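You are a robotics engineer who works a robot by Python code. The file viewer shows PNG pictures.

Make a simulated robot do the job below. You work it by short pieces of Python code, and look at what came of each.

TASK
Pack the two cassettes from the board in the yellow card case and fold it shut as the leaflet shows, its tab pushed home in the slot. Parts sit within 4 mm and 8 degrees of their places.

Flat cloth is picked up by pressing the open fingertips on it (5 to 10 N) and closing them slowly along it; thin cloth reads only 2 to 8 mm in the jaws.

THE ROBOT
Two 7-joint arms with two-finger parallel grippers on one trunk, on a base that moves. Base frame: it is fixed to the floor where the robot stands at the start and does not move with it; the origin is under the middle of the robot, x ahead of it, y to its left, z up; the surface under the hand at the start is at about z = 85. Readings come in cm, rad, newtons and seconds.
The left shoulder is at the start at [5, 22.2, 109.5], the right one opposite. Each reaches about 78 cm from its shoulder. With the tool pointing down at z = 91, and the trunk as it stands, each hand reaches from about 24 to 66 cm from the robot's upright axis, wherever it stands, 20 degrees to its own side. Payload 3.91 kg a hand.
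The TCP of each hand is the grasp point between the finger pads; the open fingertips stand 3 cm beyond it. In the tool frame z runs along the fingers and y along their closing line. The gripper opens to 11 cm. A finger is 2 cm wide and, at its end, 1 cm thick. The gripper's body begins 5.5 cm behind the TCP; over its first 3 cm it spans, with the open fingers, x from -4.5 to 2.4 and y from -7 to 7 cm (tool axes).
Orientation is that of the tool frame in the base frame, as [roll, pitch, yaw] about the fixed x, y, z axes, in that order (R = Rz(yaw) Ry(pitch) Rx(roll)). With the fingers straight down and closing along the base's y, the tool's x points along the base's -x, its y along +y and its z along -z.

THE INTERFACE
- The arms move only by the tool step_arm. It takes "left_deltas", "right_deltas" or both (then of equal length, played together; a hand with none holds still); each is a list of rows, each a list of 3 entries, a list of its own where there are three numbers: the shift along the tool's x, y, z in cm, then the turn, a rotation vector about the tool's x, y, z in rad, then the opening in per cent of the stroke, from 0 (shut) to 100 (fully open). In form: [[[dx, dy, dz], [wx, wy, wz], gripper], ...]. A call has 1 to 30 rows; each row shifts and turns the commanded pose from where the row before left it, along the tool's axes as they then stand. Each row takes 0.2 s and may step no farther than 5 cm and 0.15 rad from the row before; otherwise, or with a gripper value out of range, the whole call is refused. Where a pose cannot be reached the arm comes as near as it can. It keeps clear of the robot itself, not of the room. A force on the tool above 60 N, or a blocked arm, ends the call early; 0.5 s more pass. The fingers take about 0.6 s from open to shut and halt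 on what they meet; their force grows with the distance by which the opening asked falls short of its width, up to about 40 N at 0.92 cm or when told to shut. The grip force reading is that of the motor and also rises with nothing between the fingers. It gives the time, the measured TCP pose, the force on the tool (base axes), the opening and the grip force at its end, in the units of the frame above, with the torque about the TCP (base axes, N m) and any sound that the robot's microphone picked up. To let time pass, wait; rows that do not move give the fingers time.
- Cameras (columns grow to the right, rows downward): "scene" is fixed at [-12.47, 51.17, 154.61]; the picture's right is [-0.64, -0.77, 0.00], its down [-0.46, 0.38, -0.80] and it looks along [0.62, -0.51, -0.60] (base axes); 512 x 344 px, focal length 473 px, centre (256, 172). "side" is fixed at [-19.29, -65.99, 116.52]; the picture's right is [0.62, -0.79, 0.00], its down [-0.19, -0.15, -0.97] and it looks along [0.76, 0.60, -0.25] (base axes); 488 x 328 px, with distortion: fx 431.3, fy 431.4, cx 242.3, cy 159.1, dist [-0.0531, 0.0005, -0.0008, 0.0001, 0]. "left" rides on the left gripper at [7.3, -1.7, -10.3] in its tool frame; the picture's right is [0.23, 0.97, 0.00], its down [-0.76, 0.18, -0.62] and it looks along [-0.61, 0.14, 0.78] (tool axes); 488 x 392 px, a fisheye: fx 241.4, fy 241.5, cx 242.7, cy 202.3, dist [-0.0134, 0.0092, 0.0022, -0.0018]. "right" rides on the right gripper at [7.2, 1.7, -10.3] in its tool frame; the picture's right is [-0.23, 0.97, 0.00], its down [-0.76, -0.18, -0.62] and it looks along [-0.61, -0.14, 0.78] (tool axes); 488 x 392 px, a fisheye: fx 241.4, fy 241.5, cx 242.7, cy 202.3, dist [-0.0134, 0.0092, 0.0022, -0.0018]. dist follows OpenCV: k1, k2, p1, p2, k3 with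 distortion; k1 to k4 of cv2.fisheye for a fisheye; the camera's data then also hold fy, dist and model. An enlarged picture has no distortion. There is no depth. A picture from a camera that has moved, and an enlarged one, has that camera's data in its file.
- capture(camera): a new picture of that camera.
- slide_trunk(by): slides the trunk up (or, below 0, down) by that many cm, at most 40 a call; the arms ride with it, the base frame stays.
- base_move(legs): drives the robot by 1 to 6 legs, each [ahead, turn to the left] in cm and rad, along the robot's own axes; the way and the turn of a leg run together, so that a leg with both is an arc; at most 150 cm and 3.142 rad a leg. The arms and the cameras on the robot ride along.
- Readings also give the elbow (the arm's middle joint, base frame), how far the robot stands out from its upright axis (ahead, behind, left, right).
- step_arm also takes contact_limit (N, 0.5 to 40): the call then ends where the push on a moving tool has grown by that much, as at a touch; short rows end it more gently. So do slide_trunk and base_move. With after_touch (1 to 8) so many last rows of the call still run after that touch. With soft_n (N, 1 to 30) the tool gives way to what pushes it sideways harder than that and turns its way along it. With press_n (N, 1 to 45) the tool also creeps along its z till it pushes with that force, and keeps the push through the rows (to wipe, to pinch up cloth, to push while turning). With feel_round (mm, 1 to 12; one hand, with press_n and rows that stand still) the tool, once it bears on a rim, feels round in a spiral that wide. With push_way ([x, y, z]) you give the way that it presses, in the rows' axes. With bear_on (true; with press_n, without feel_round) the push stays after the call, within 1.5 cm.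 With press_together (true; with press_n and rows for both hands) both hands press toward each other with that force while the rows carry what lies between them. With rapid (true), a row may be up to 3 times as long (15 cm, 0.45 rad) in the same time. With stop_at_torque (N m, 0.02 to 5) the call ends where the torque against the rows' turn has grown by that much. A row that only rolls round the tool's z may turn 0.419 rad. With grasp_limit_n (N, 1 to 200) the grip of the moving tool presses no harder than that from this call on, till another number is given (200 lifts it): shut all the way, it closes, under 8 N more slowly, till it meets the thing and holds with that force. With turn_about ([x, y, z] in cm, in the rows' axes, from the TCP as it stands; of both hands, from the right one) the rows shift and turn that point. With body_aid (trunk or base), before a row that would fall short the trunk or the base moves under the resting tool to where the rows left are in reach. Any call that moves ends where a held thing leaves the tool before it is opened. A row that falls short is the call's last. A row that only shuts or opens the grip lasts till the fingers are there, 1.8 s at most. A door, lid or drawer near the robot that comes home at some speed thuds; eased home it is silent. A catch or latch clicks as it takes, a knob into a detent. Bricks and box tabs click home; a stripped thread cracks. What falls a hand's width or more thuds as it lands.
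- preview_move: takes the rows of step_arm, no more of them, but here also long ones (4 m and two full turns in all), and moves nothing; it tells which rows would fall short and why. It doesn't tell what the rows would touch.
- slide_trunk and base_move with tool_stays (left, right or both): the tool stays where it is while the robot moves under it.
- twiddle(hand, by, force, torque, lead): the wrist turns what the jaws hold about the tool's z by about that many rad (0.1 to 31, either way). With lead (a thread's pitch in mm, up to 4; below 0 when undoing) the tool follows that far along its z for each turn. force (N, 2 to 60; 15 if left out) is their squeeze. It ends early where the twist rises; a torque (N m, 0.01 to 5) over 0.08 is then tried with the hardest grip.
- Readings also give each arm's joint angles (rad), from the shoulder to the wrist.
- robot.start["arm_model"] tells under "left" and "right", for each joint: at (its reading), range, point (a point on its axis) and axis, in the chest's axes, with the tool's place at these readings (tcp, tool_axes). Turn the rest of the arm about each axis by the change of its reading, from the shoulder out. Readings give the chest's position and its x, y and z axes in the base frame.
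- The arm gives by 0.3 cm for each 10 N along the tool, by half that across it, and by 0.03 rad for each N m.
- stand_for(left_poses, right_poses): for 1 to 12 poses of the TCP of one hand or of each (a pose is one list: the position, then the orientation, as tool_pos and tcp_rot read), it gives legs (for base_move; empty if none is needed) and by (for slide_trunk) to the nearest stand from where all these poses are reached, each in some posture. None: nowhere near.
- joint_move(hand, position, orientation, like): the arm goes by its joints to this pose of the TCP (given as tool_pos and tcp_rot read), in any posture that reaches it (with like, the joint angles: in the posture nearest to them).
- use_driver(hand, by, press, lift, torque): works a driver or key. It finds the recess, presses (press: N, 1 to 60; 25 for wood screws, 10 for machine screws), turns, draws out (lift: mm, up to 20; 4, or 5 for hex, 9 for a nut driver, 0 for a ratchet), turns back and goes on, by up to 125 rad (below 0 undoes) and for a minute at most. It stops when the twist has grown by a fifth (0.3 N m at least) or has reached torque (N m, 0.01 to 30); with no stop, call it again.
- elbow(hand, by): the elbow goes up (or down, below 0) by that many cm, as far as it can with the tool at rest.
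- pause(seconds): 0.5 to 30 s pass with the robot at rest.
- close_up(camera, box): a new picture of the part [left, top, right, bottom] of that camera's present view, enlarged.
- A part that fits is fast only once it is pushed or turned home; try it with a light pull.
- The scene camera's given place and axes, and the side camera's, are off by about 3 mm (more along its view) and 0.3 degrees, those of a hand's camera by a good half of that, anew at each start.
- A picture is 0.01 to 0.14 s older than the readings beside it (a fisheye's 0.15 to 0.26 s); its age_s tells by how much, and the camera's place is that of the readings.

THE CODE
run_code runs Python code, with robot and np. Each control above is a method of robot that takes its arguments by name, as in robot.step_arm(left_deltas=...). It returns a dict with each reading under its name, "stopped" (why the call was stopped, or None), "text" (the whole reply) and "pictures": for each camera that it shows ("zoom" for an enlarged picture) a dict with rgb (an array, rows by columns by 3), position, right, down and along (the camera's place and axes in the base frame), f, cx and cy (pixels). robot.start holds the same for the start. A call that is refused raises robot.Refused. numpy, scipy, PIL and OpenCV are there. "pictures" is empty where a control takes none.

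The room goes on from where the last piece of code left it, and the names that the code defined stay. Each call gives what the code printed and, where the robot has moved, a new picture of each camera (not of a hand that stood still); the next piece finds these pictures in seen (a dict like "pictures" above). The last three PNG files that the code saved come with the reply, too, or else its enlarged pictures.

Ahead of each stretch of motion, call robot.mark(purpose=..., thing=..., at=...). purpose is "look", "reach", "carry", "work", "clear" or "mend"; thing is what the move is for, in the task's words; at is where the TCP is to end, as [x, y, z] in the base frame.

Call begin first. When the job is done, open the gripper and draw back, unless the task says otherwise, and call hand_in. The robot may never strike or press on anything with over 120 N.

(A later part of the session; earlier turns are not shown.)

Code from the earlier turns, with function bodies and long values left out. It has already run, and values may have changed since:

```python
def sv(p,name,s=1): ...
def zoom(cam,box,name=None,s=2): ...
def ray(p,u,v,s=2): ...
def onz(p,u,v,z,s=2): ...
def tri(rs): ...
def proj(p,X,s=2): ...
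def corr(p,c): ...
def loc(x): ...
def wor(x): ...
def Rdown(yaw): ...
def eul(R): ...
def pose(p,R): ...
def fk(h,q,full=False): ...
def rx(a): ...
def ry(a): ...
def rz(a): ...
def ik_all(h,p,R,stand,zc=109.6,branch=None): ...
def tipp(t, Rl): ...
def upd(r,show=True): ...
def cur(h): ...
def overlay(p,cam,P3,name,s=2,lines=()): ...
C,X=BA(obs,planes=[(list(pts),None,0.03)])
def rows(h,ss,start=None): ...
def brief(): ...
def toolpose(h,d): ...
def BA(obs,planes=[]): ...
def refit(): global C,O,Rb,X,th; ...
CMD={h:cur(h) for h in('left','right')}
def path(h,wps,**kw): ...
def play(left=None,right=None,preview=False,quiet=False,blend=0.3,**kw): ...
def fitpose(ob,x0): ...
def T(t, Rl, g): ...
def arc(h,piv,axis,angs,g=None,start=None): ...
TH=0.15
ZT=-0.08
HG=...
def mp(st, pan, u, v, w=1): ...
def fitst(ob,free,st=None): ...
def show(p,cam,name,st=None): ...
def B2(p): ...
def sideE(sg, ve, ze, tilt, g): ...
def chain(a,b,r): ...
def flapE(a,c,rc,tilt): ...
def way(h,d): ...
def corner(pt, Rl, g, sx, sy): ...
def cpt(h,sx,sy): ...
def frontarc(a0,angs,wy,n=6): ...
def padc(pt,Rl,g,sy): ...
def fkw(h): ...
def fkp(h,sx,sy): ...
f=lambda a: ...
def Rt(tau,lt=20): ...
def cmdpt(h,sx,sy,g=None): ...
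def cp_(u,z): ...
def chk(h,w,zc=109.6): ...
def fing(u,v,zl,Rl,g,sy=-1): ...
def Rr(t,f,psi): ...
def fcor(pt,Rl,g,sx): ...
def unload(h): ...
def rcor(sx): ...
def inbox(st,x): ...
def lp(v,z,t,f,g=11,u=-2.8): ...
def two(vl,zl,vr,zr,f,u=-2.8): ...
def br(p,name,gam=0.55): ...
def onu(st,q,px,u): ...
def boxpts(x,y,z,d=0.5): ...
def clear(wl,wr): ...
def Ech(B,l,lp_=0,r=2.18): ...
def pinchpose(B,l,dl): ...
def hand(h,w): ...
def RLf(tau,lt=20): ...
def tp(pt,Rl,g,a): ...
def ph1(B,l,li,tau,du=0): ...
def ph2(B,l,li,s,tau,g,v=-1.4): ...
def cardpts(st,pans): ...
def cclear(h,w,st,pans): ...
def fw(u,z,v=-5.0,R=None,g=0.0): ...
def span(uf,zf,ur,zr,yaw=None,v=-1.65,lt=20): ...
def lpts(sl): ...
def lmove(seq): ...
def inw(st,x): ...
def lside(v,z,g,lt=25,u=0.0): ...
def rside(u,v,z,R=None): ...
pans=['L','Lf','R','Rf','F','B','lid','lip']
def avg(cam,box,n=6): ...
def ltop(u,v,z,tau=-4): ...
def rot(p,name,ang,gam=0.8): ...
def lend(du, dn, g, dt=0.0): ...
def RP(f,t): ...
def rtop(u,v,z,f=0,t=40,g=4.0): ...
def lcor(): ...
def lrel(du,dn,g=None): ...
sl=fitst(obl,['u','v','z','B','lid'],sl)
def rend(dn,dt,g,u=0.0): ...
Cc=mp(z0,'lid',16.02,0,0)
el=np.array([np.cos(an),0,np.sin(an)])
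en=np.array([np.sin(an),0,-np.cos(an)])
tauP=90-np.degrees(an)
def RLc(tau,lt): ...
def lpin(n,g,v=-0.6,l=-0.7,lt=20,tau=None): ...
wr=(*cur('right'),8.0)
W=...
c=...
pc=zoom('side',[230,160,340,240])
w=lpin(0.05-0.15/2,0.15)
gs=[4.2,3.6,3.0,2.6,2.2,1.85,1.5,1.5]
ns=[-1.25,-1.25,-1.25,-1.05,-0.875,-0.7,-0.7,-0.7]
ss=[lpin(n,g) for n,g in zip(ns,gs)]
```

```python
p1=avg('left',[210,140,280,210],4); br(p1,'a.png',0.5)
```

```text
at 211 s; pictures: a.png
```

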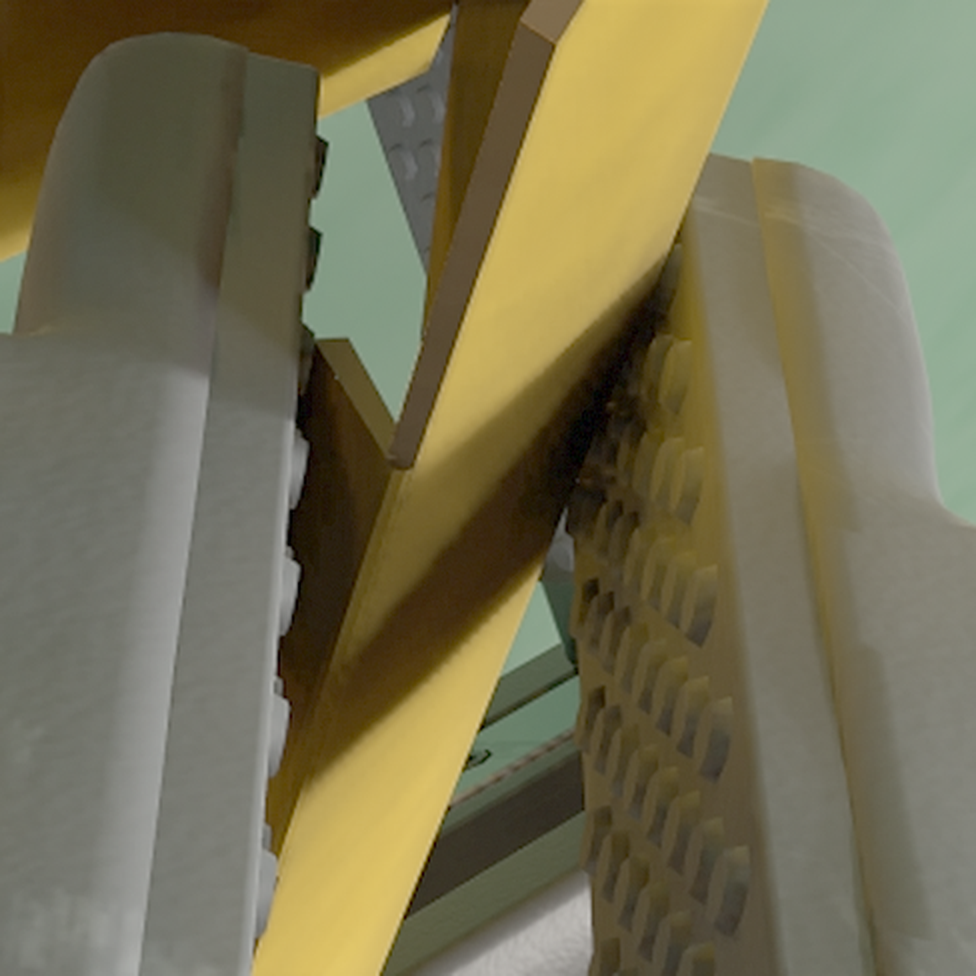

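```python
gs=[1.5,1.15,0.82,0.48,0.15,0.15]
ns=[-0.525,-0.36,-0.19,-0.025,-0.025,-0.025]
ss=[lpin(n,g) for n,g in zip(ns,gs)]
r=play(left=ss,blend=0)
p1=avg('left',[210,140,280,210],4); br(p1,'a.png',0.5)
p3=zoom('side',[220,170,330,260],'c.png',2)
```

```text
left err [-0.01  0.14  0.05] [ 0.07 -0.05  0.16]
t 212.7 stopped None []
left tcp [ 36.48 -28.39  96.47] tip(box) [-2.4  -0.22  9.43] rot [-93.08 -44.87 -16.45] F [ 0.15 -0.52 -0.1 ] M [-0.05 -0.01  0.04] gap 0.16 40.2 q [1.95, -0.01, -1.817, 2.084, 1.152, -1.707, 1.054]
right tcp [ 42.03 -34.53  88.35] tip(box) [-0.07 -4.38  1.1 ] rot [-81.36   7.85  40.75] F [-0.34 -0.37  0.1 ] M [ 0.05 -0.09  0.  ] gap 7.96 27.0 q [1.67, 0.496, -1.965, 1.358, -0.639, 1.239, -1.677]
at 213 s; pictures: scene, left, side, a.png, c.png
```

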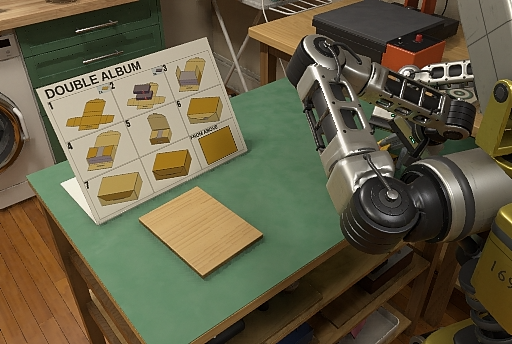

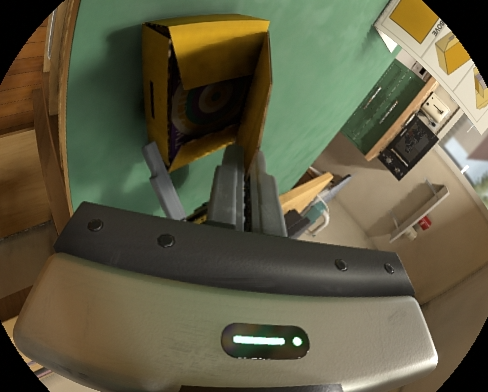

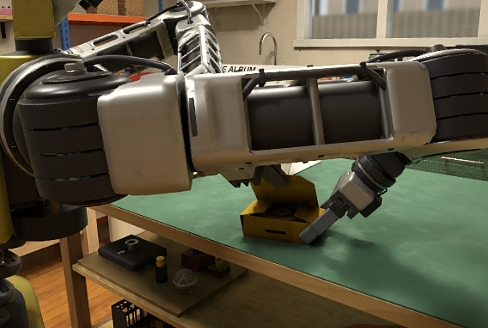

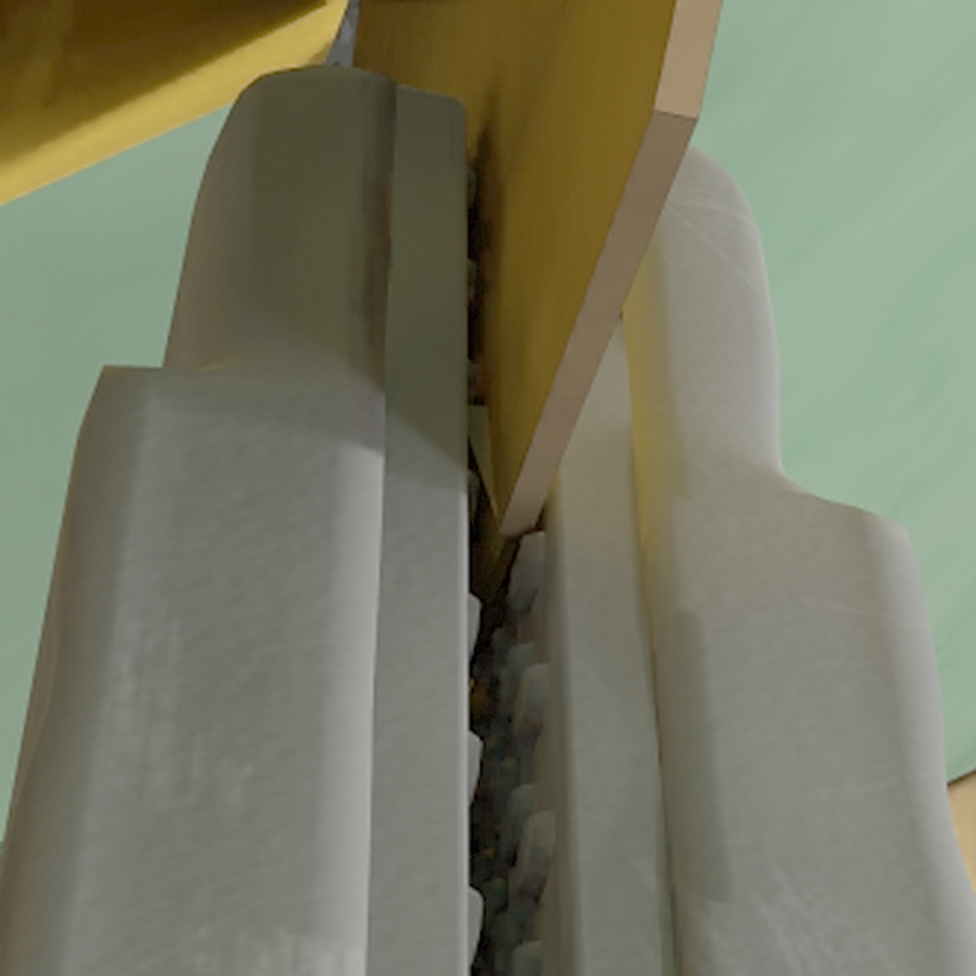

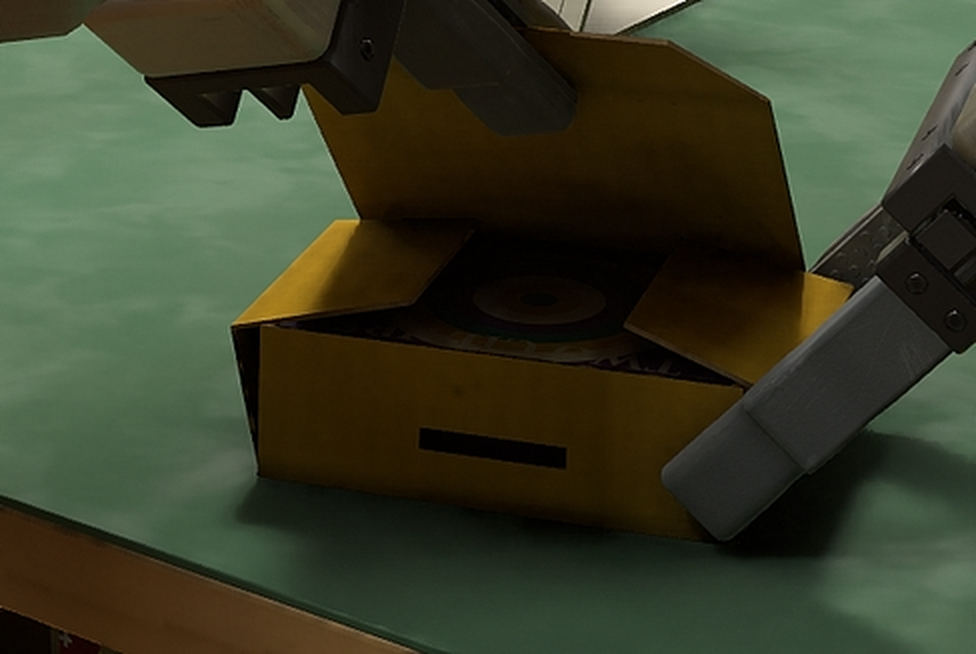

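```python
print(ZT,TH,mp(sl,'B',7.9,0,0),mp(sl,'F',-5.24,0,-1),mp(sl,'F',-5.73,0,-1),mp(sl,'F',-7.7,0,-1))
w=lpin(-0.3,3.2,l=2.9,tau=-41)
print(chk('left',w),clear(w,(*CMD['right'],8)))
ss=[lpin(-0.15,0.15),lpin(-0.4,1.3),lpin(-0.6,2.4),lpin(-0.65,3.2,l=-0.3),lpin(-0.65,3.2,l=0.8,tau=-43),lpin(-0.6,3.2,l=1.9,tau=-42),lpin(-0.5,3.2,l=2.6,tau=-41.3),w]
print([chk('left',s)[0] for s in ss])
ok=play(left=ss,preview=True)
```

```text
-0.08 0.15 [2.51 1.26 4.02] [-5.11 -0.32  1.37] [-5.1  -0.32  1.86] [-5.07 -0.31  3.83]
(np.float64(33.0), [10, 20, 30, 40, 50, 60, 70, 80]) 6.2
[np.float64(32.7), np.float64(32.7), np.float64(32.7), np.float64(32.7), np.float64(32.8), np.float64(32.9), np.float64(33.0), np.float64(33.0)]
every row is in reach
at 213 s; pictures: scene, side
```

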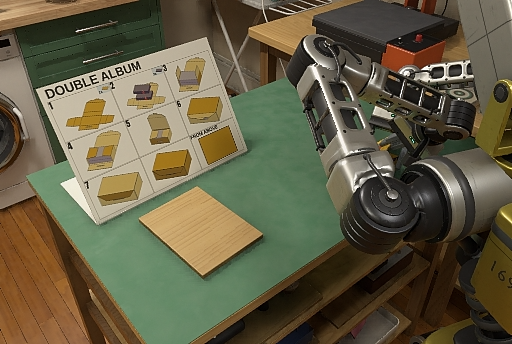

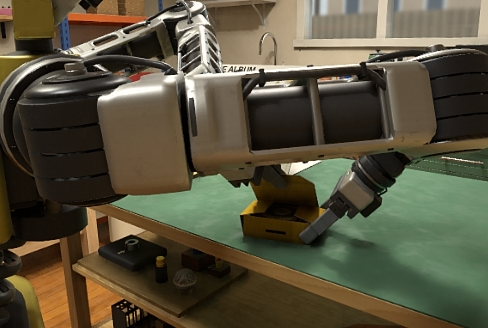

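```python
robot.mark(purpose='clear',thing='tab of the card case',at=[float(x) for x in w[0]])
r=play(left=ss,blend=0)
p1=avg('left',[150,40,330,200],4); br(p1,'a.png',0.6)
p2=avg('left',[215,120,285,190],4); br(p2,'b.png',0.6)
p3=avg('side',[220,170,330,260],4); br(p3,'c.png',0.6)
```

```text
left err [-0.02 -0.01 -0.07] [ 0.01 -0.06  0.12]
t 214.8 stopped None []
left tcp [ 34.02 -29.34  98.85] tip(box) [-5.05 -0.92 11.72] rot [-92.12 -42.4  -16.39] F [0.6  0.94 0.3 ] M [ 0.01 -0.03  0.  ] gap 3.21 0.0 q [1.972, -0.038, -1.707, 2.068, 1.246, -1.747, 1.049]
right tcp [ 42.03 -34.53  88.35] tip(box) [-0.08 -4.38  1.1 ] rot [-81.27   7.92  40.74] F [-0.73  0.68  1.6 ] M [-0.02 -0.05 -0.02] gap 7.96 26.4 q [1.67, 0.496, -1.965, 1.358, -0.639, 1.239, -1.677]
at 215 s; pictures: scene, left, side, a.png, b.png, c.png
```

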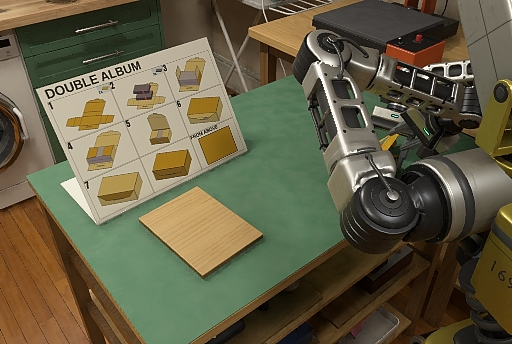

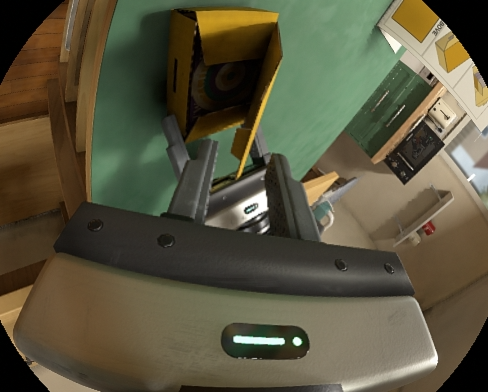

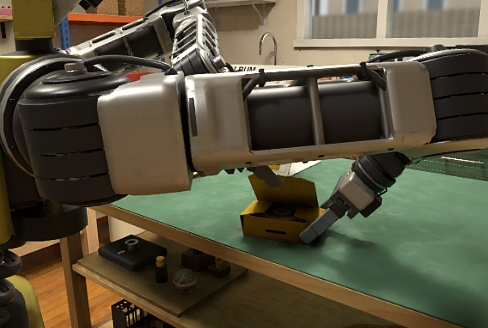

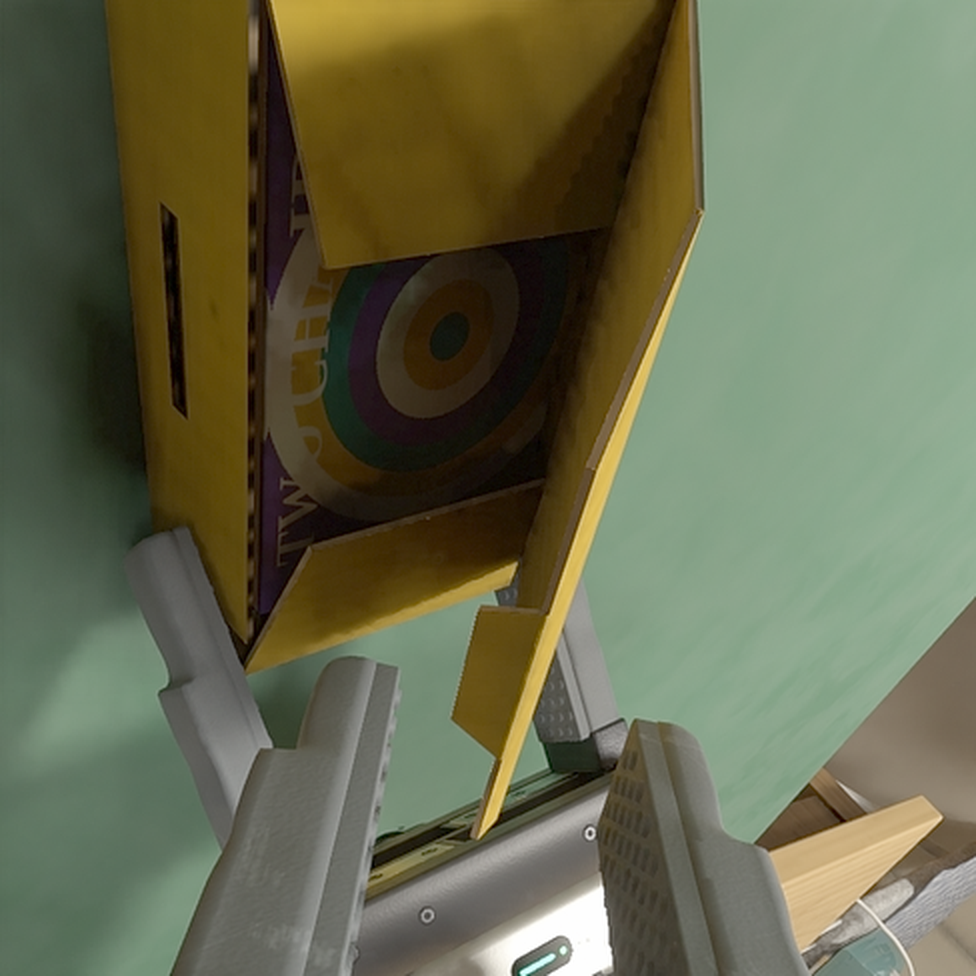

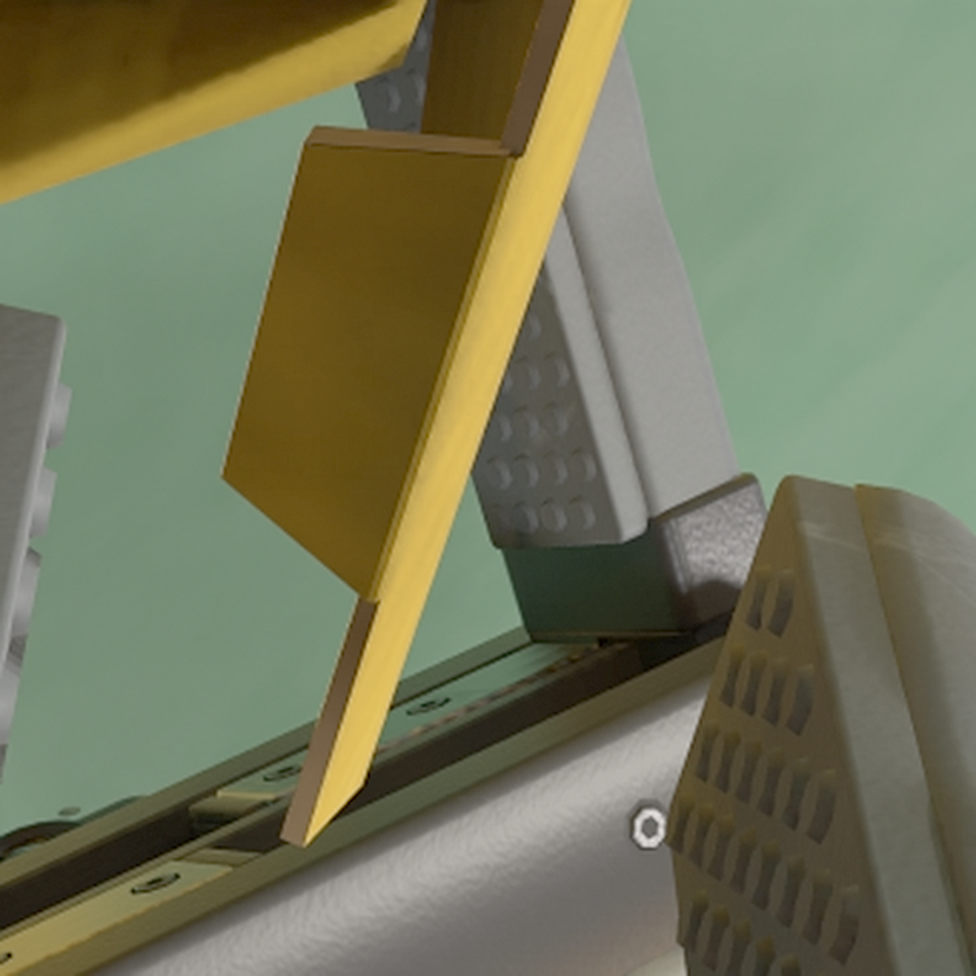

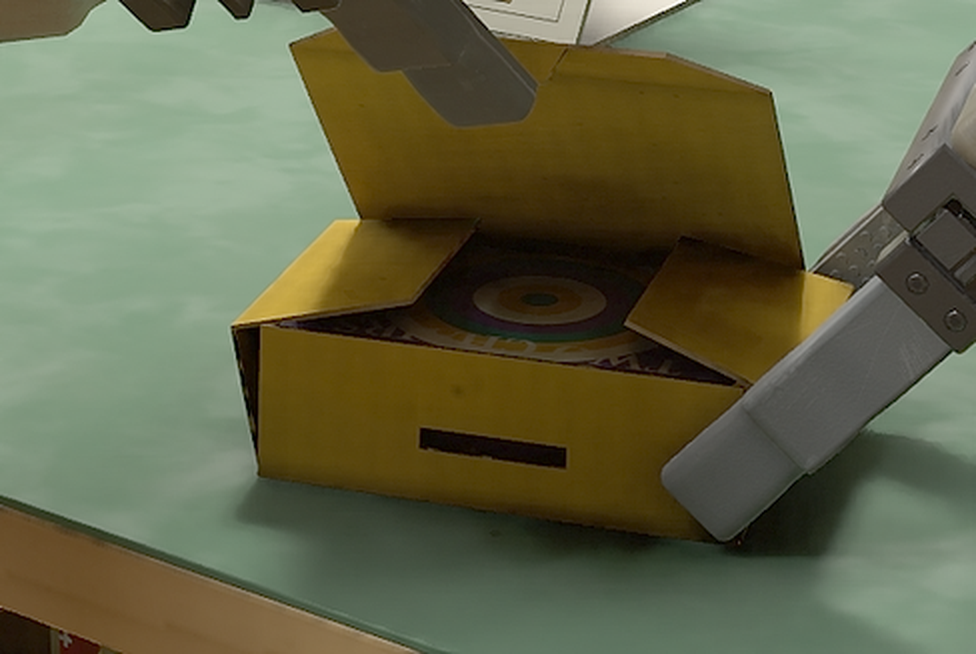

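```python
h2=lambda a:np.array(a)/2-0.25
ob=[(p1,('lid',16.02,5.72,-1),h2((705,210))),(p1,('lip',18.2,3.73,1),h2((585,467))),(p1,('lip',18.2,3.73,-1),h2((597,471))),
(p1,('F',-5.24,1.74,-1),h2((161,205))),(p1,('F',-5.73,1.74,-1),h2((176,210))),(p1,('F',-5.24,-1.74,-1),h2((173,407))),(p1,('F',-5.73,-1.74,-1),h2((188,418))),
(p2,('tab',19.1,1.07,-1),h2((305,143))),(p2,('tab',19.1,1.07,1),h2((316,126))),(p2,('lip',18.2,1.5,-1),h2((519,156))),(p2,('tab',19.1,-1.07,-1),h2((223,475))),(p2,('lip',18.2,-1.5,-1),h2((379,602))),
(p2,('lip',18.2,-3.73,-1),h2((302,847))),(p2,('lip',18.2,-3.73,1),h2((281,838))),(p2,('lip',16.02,-5.69,-1),h2((363,788)))]
s1=fitst(ob,['u','v','yaw','lid','lip','tab'],sl)
s2=fitst(ob,['u','v','z','yaw','B','lid','lip','tab'],sl)
q3=corr(p3,C['side'])
ob3=[(q3,('lid',16.02,5.72,0),h2((290,44))),(q3,('lid',16.02,-5.72,0),h2((771,92))),(q3,('lip',18.2,-3.73,0),h2((668,55))),(q3,('lip',18.2,-1.5,0),h2((568,47))),(q3,('tab',19.1,-1.07,-1),h2((549,84))),
(q3,('F',-5.73,1.74,-1),h2((419,428))),(q3,('F',-5.24,1.74,-1),h2((419,448))),(q3,('F',-5.73,-1.74,-1),h2((566,448))),(q3,('F',-5.24,-1.74,-1),h2((566,469))),(q3,('F',-7.7,5.75,-1),h2((260,325))),(q3,('F',-3.9,5.75,-1),h2((258,475))),(q3,('B',7.9,-5.75,0),h2((804,270)))]
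s3=fitst(ob3,['u','v','yaw','B','lid','lip','tab'],sl)
p4=avg('scene',[365,125,425,185],4); br(p4,'a.png',0.6)
```

```text
{'u': -2.16, 'v': 3.06, 'yaw': 29.57, 'lid': 61.05, 'lip': -36.63, 'tab': -2.2} res [ -36. -141.   76.  104.   85.  100.   16.    8.   25.   23.   91.  125.   98.  136.   -0.   -8.  -43.    8. -162. -270.   90.  139.  -16.  -28.   63.   97.
   47.  106.    6.   -3.]
{'u': -1.06, 'v': 1.37, 'z': -3.7, 'yaw': 26.94, 'B': 122.38, 'lid': 0.11, 'lip': -3.21, 'tab': 0.11} res [  24.  -28.  102.  140.  108.  137.  -30.    9.  -24.   21.   34.  100.   38.  108.   -4.  -17.  -42.   -6. -133. -242.   65.   98.  -22.  -53.   40.   54.
   26.   61.   -2.  -20.]
{'u': 9.26, 'v': 12.58, 'yaw': 7.18, 'B': 143.5, 'lid': -3.48, 'lip': 20.2, 'tab': 161.73} res [-95. -23.  51.  -0.   2.   3. -27.  -3. -22.  -7.  -2. -16.  -2.  -9.  39.  -9.  39.  -3. -51. -49. -48.   3. 115.  29.]
at 215 s; pictures: a.png
```

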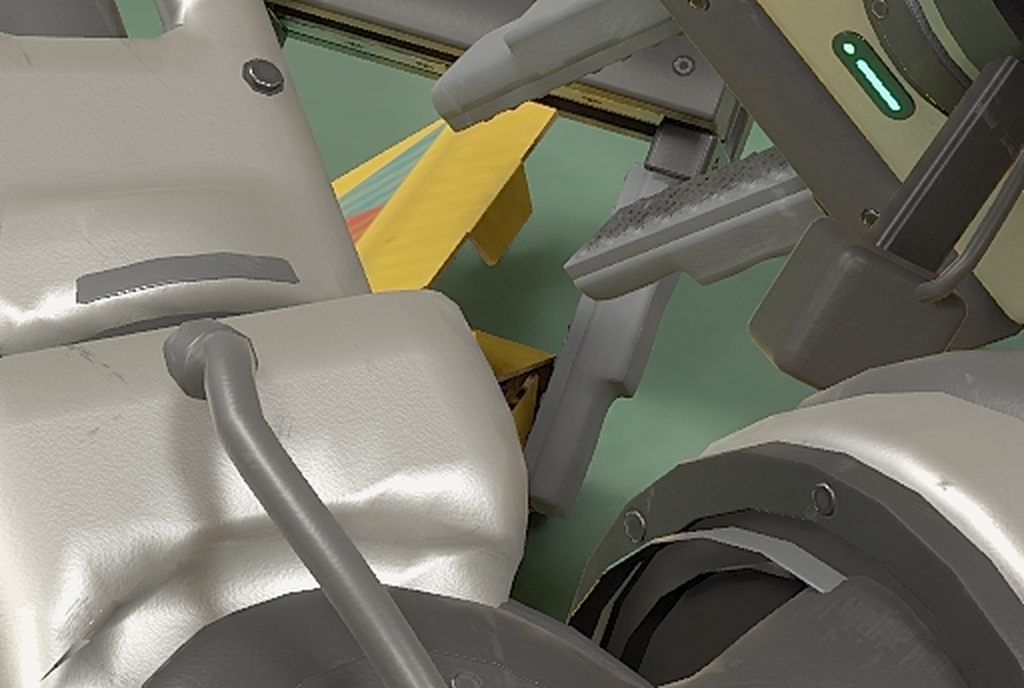

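```python
print(C)
x2=lambda ob:[(q,m,(uv+0.25)*2) for q,m,uv in ob]
s1=fitst(x2(ob),['u','v','yaw','lid','lip','tab'],sl)
s2=fitst(x2(ob),['u','v','z','yaw','B','lid','lip','tab'],sl)
s3=fitst(x2(ob3),['u','v','yaw','B','lid','lip','tab'],sl)
```

```text
{'scene': array([ 0.07,  0.26,  0.32, -0.  , -0.  ,  0.  ]), 'side': array([-0.22,  0.5 , -0.02, -0.  ,  0.  ,  0.01]), 'left': array([-0.09,  0.27,  0.01,  0.01,  0.  ,  0.  ]), 'right': array([-0.05,  0.2 , -0.24,  0.01, -0.01, -0.  ])}
{'u': -1.05, 'v': 0.72, 'yaw': 12.41, 'lid': 42.41, 'lip': 13.51, 'tab': 95.67} res [ 2. -8. -0. -5. -0. -3.  2. -4.  3.  8.  4. -1.  2.  4. -6.  1. -2. -1.  5.  3. -1. -5.  3.  2.  1.  7. -3.  6.  3. -2.]
{'u': -0.94, 'v': 0.59, 'z': -0.23, 'yaw': 12.12, 'B': 93.42, 'lid': 38.08, 'lip': 15.64, 'tab': 94.81} res [ 1.  0. -0. -2. -0. -1. -0. -5.  0.  7.  1. -4. -1.  1. -4.  3. -0.  1.  5.  4. -1. -7.  3. -1. -1.  2. -4.  1.  1. -3.]
{'u': -1.47, 'v': 0.15, 'yaw': 11.44, 'B': 95.96, 'lid': 35.36, 'lip': 16.71, 'tab': 130.15} res [-4. -0.  1. -1. -2.  1. -1. -1. -1. -1.  2. -1.  1. -1.  2. -0.  1. -1. -3.  0. -1.  2.  5. -1.]
at 215 s; pictures: none, as the robot has not moved
```

```python
p5=avg('scene',[385,130,415,160],6); br(p5,'a.png',0.6)
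p6=avg('side',[265,168,305,198],6); br(p6,'b.png',0.45)
obc=[(corr(q,C['left']),m,uv) for q,m,uv in x2(ob)]
s1=fitst(obc,['u','v','z','yaw','B','lid','lip','tab'],sl)
q4=corr(p4,C['scene'])
ob4=[(q4,('tab',19.1,1.07,-1),(492,266)),(q4,('lip',18.2,1.5,-1),(470,232)),(q4,('lip',18.2,-1.5,-1),(524,158)),(q4,('tab',19.1,-1.07,-1),(532,212)),(q4,('lip',18.2,-3.73,-1),(557,110))]
s4=fitst(ob4,['u','v','tab'],s1)
s5=fitst(obc+ob4+[o for o in x2(ob3) if o[1][0]!='tab'],['u','v','z','yaw','B','F','lid','lip','tab'],s1)
```

```text
{'u': -0.92, 'v': 0.49, 'z': -0.32, 'yaw': 12.28, 'B': 96.76, 'lid': 33.05, 'lip': 17.27, 'tab': 94.45} res [-2.  2. -1. -3. -1. -2. -0. -4.  0.  7.  1. -4. -1.  0. -4.  2. -1.  1.  4.  1.  0. -6.  3. -2.  0.  3. -3.  2.  1.  0.]
{'u': -1.19, 'v': 0.24, 'tab': 99.71} res [ 2. -1.  1. -1. -2.  2. -2.  1.  1. -2.]
{'u': -1.02, 'v': 0.52, 'z': -0.24, 'yaw': 12.26, 'B': 95.41, 'F': 93.23, 'lid': 34.95, 'lip': 16.73, 'tab': 94.36} res [ -1.  -0.  -1.  -4.  -1.  -2.   0.  -4.   1.   7.   1.  -3.  -0.   1.  -6.   3.  -3.   2.   3.   2.  -3.  -4.   1.   0.  -2.   7.  -5.   5.  -1.   3. -11.
  -2. -16.  -0. -19.   2. -15.   1. -15.  -1.  -5.  -1.  -3.  -4.  -4.  -3.  -3.  -4.   0.  -0.  -0.  -0.  -1.  -1.  -1.  -1.  -3.   1.  -2.   4.  -4.  -1.]
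at 215 s; pictures: a.png, b.png
```

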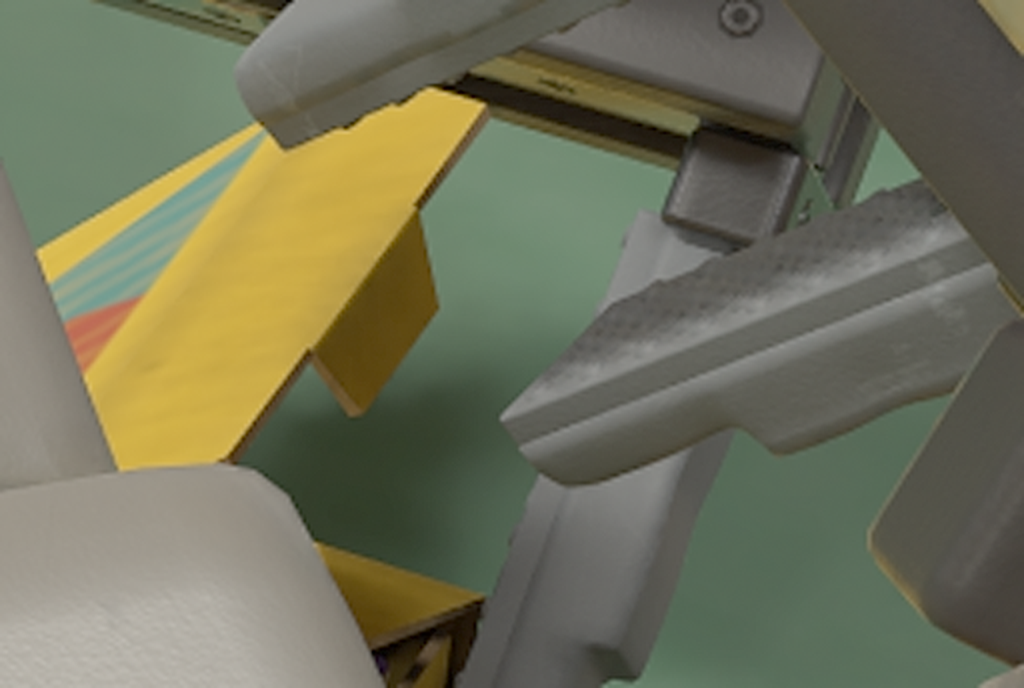

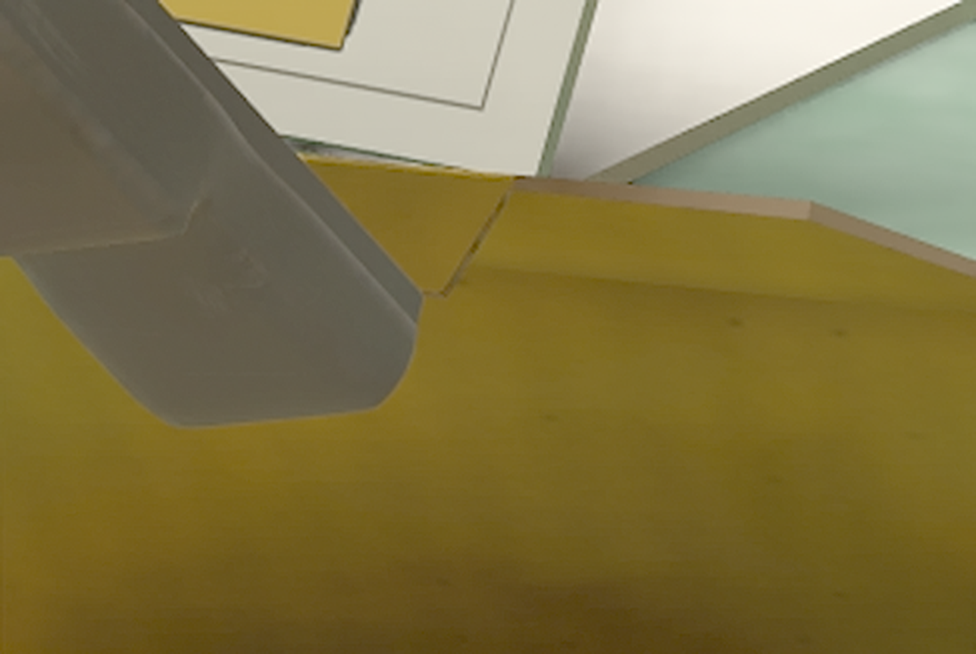

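```python
AL=38.; GG=2.45
def lfr(u,z,g=GG,al=AL,v=0.2,lt=20): return tp(inw(sl,[u,v,z]),RLc(-al,lt),g,[0.95,-g/2,3])
def Pfor(th,ph,r,al=AL,inner=False,H=(3.83,3.88)):
    t=np.radians(th); ps=np.radians(ph-th); a_=np.radians(al)
    Cq=np.array(H)+8.12*np.array([-np.cos(t),np.sin(t)]); d=np.array([-np.cos(ps),-np.sin(ps)]); nn=np.array([-np.sin(ps),np.cos(ps)])
    if inner: return Cq+r*d+0.075*nn
    ax=np.array([np.sin(a_),-np.cos(a_)]); y=np.array([np.cos(a_),np.sin(a_)])
    return Cq+r*d+0.575*nn+0.5*y+0.5*ax
print('now front inner corner',inbox(sl,CMD['left'][0]+CMD['left'][1]@[0.95,-1.6,3]))
print('lip tip',[inbox(sl,wor(mp(s,'lip',18.2,0,-1))) for s in (s1,s2,s3)])
pts=[(-4.55,11.3),(-3.6,12.2),(-2.7,12.3)]+[tuple(Pfor(*a)) for a in [(48,16,1.65),(40,19,1.65),(31,23,1.65),(22,28,1.7),(14,35,1.75),(8,44,1.85)]]+[tuple(Pfor(4,50,1.5,inner=True)),tuple(Pfor(2.5,54,1.6,inner=True))]
print(np.array(pts))
ss=[lfr(*p,g=g,al=a) for p,g,a in zip(pts,[3.0,2.7]+[GG]*9,[40,39]+[AL]*9)]
wr=(*CMD['right'],8)
print([(chk('left',s)[0],clear(s,wr)) for s in ss])
we=lfr(*Pfor(0,90,1.5,inner=True)); print(chk('left',we),clear(we,wr), hand('left',we)[:,2].min())
ok=play(left=ss+[we],preview=True)
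```

```text
now front inner corner [-4.99  0.29 10.5 ]
lip tip [array([-3.25, -0.09, 11.13]), array([-3.2 ,  0.02, 11.08]), array([-3.98, -0.26, 11.32])]
[[-4.55 11.3 ]
 [-3.6  12.2 ]
 [-2.7  12.3 ]
 [-2.   11.19]
 [-3.02 10.14]
 [-3.98  8.77]
 [-4.75  7.23]
 [-5.19  5.67]
 [-5.34  4.3 ]
 [-5.37  3.42]
 [-5.34  3.03]]
[(np.float64(33.1), 5.7), (np.float64(33.1), 5.3), (np.float64(33.0), 5.2), (np.float64(32.9), 5.6), (np.float64(32.8), 6.2), (np.float64(32.8), 6.7), (np.float64(32.9), 5.7), (np.float64(33.0), 4.9), (np.float64(33.1), 4.1), (np.float64(33.2), 3.6), (np.float64(33.2), 3.4)]
(np.float64(33.2), [0, 10, 20, 30, 40, 50, 60]) 2.9 86.7808627471298
every row is in reach
at 215 s; pictures: scene, side
```

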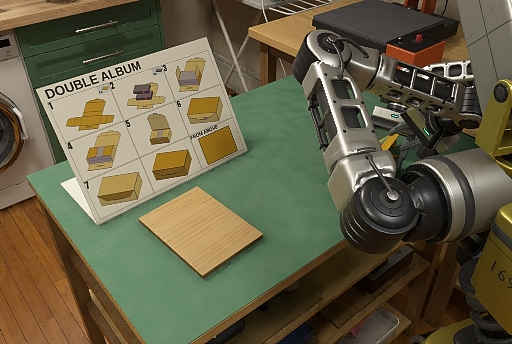

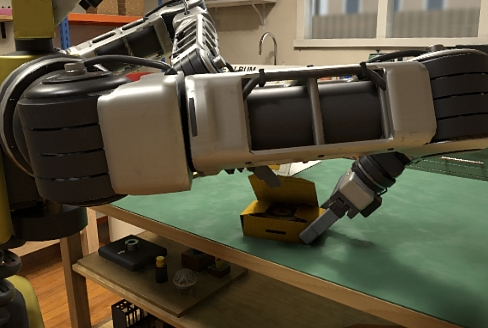

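```python
robot.mark(purpose='work',thing='lid of the card case',at=[float(x) for x in we[0]])
ss[3]=lfr(-2.2,11.15)
r=play(left=ss[:10],blend=0)
def look3():
    global p1,p2,p3
    p1=avg('left',[150,60,330,220],3); br(p1,'a.png',0.55)
    p3=avg('side',[230,190,320,255],4); br(p3,'c.png',0.5)
    print('front tip',inbox(sl,wor(cpt('left',0.95,-1))),'rear tip',inbox(sl,wor(cpt('left',0.95,1))))
look3()
```

```text
left err [ 0.07  0.14 -0.08] [0.1  0.07 0.09]
t 217.2 stopped None []
left tcp [ 33.65 -29.42  91.6 ] tip(box) [-5.54 -0.98  4.38] rot [-91.02 -39.46 -16.18] F [-0.12  0.72  0.  ] M [ 0.03  0.01 -0.01] gap 2.5 0.0 q [1.834, -0.084, -1.855, 2.065, 1.108, -1.67, 1.159]
right tcp [ 42.03 -34.53  88.35] tip(box) [-0.07 -4.38  1.1 ] rot [-81.27   7.81  40.75] F [0.28 0.77 0.6 ] M [ 0.04 -0.07  0.02] gap 7.96 26.1 q [1.67, 0.496, -1.965, 1.358, -0.639, 1.239, -1.677]
front tip [-5.29  0.33  3.35] rear tip [-3.32  0.33  4.89]
at 217 s; pictures: scene, left, side, a.png, c.png
```

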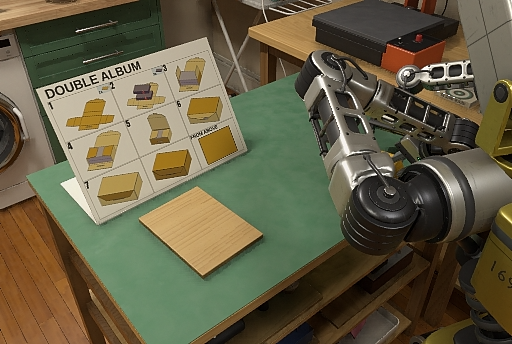

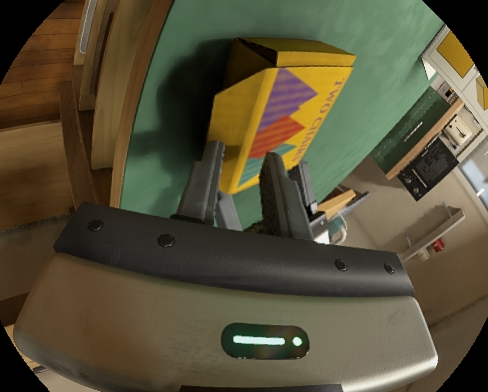

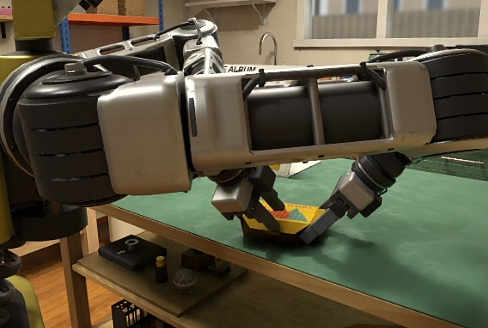

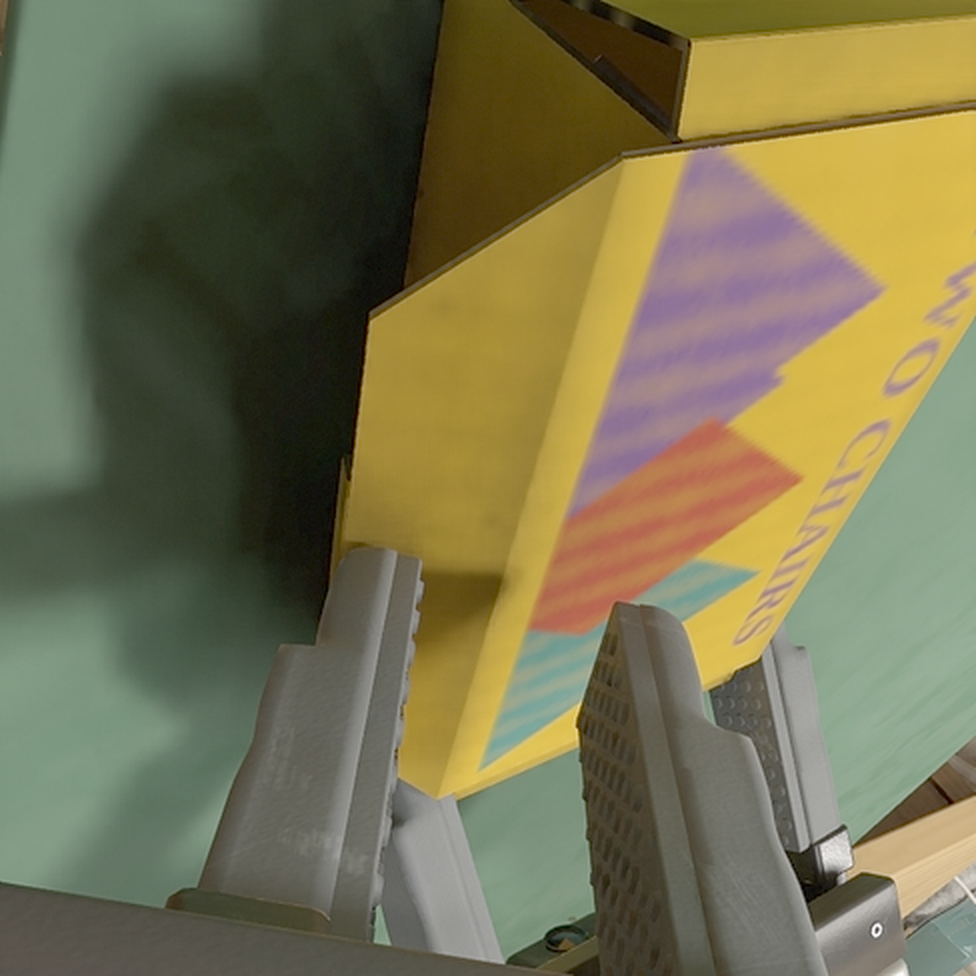

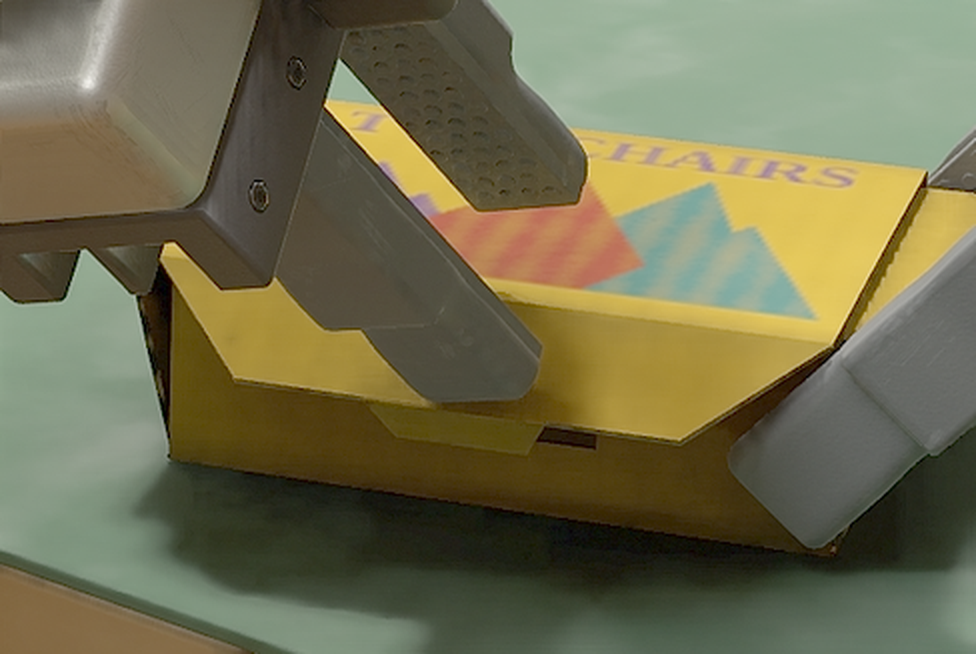

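```python
q3=corr(p3,C['side'])
ob3=[(q3,('lid',16.02,-5.72,-1),(833,346)),(q3,('lip',18.2,-3.73,-1),(682,440)),(q3,('lip',18.2,3.73,-1),(234,378)),(q3,('tab',19.1,1.07,-1),(397,438)),(q3,('tab',19.1,-1.07,-1),(528,455)),(q3,('F',-5.24,-1.74,-1),(596,450)),(q3,('F',-3.9,5.75,-1),(169,459)),(q3,('F',-3.9,-5.75,-1),(836,555)),(q3,('lid',7.9,-5.75,-1),(926,169))]
s3=fitst(ob3,['u','v','yaw','B','lid','lip','tab'],dict(sl,lid=88,lip=40,tab=94))
s3b=fitst(ob3,['u','v','yaw','lid','lip'],dict(sl,lid=88,lip=40,tab=94))
for s in (s3,s3b): print([inbox(s,wor(mp(s,*m))) for m in [('lid',7.9,0,0),('lid',16.02,0,0),('lip',18.2,0,0),('tab',19.1,0,0),('F',-5.24,0,-1),('F',-5.73,0,-1)]])
p2=avg('left',[200,25,370,195],4); br(p2,'b.png',0.55)
p4=avg('right',[150,70,350,240],3); br(p4,'a.png',0.55)
```

```text
{'u': -1.48, 'v': 0.19, 'yaw': 12.03, 'B': 96.27, 'lid': 84.38, 'lip': 29.88, 'tab': 95.38} res [ 3. -1.  1.  1. -4.  1. -1. -1. -3. -0.  2. -4. -2.  2.  2.  2.  2. -3.]
{'u': -1.55, 'v': 0.19, 'yaw': 11.73, 'lid': 90.76, 'lip': 27.89} res [  3.  -0.   1.   0.  -1.  -0.   1.  -1.  -2.   1.  -2.  -2.  -4.   2.  -1.   4.   5. -10.]
[array([ 3.46, -0.  ,  4.  ]), array([-4.66,  0.  ,  3.91]), array([-6.53, -0.  ,  2.8 ]), array([-6.01, -0.  ,  2.07]), array([-3.95,  0.  ,  1.37]), array([-3.94, -0.  ,  1.86])]
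[array([ 3.83, -0.  ,  4.02]), array([-4.29,  0.  ,  3.78]), array([-6.18,  0.  ,  2.7 ]), array([-5.68,  0.  ,  1.95]), array([-3.95,  0.  ,  1.37]), array([-3.94, -0.  ,  1.86])]
at 217 s; pictures: b.png, a.png
```

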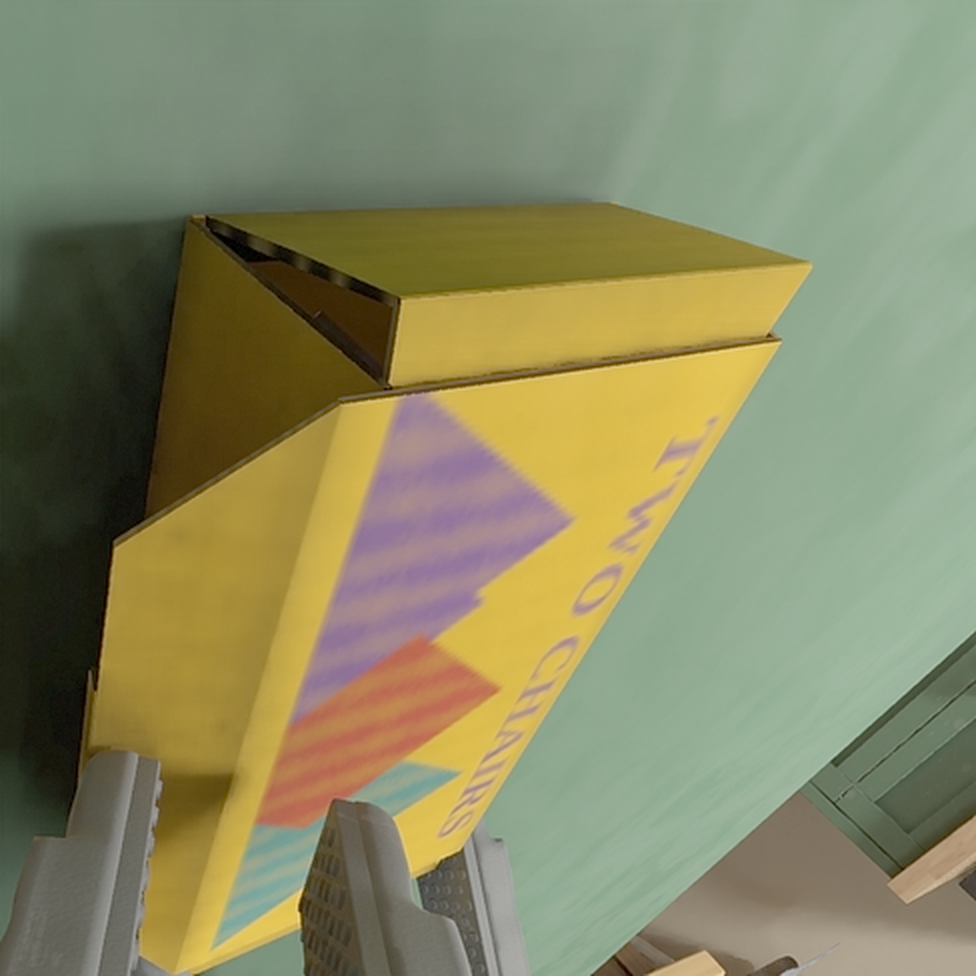

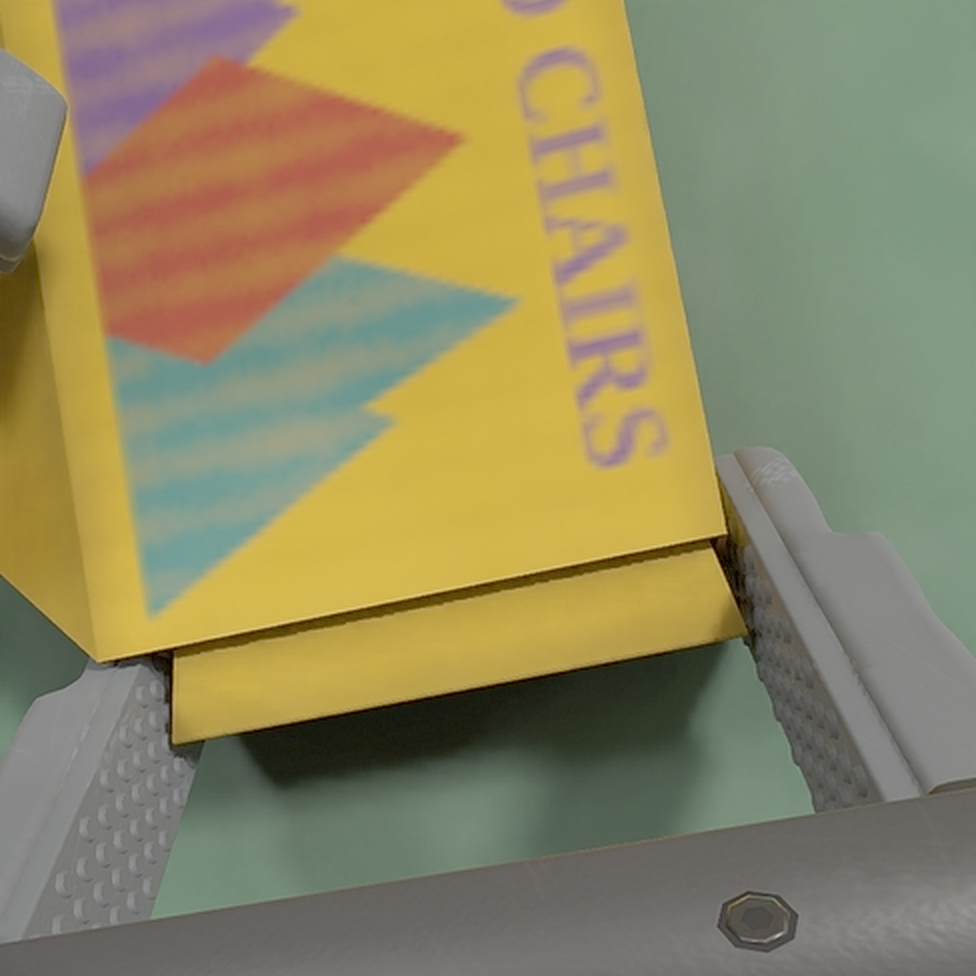

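```python
ss=[lfr(-5.15,3.02),lfr(-5.12,2.62),lfr(-5.05,2.36),lfr(-5.0,2.3),lfr(-5.0,2.3)]
r=play(left=ss,blend=0)
look3()
p2=avg('left',[200,25,370,195],4); br(p2,'b.png',0.55)
```

```text
left err [ 0.03 -0.02  0.08] [-0.07  0.11  0.14]
t 218.3 stopped None []
left tcp [ 33.98 -29.47  90.64] tip(box) [-5.22 -1.08  3.42] rot [-90.95 -39.42 -16.3 ] F [-1.47 -0.55  1.9 ] M [-0.05  0.04 -0.02] gap 2.5 0.0 q [1.817, -0.08, -1.883, 2.063, 1.08, -1.656, 1.166]
right tcp [ 42.03 -34.53  88.35] tip(box) [-0.07 -4.38  1.1 ] rot [-81.27   7.81  40.75] F [ 0.34  0.37 -0.5 ] M [-0.   -0.1  -0.05] gap 7.96 25.8 q [1.67, 0.496, -1.965, 1.358, -0.639, 1.237, -1.677]
front tip [-5.    0.17  2.39] rear tip [-3.03  0.18  3.93]
at 218 s; pictures: scene, left, side, a.png, c.png, b.png
```

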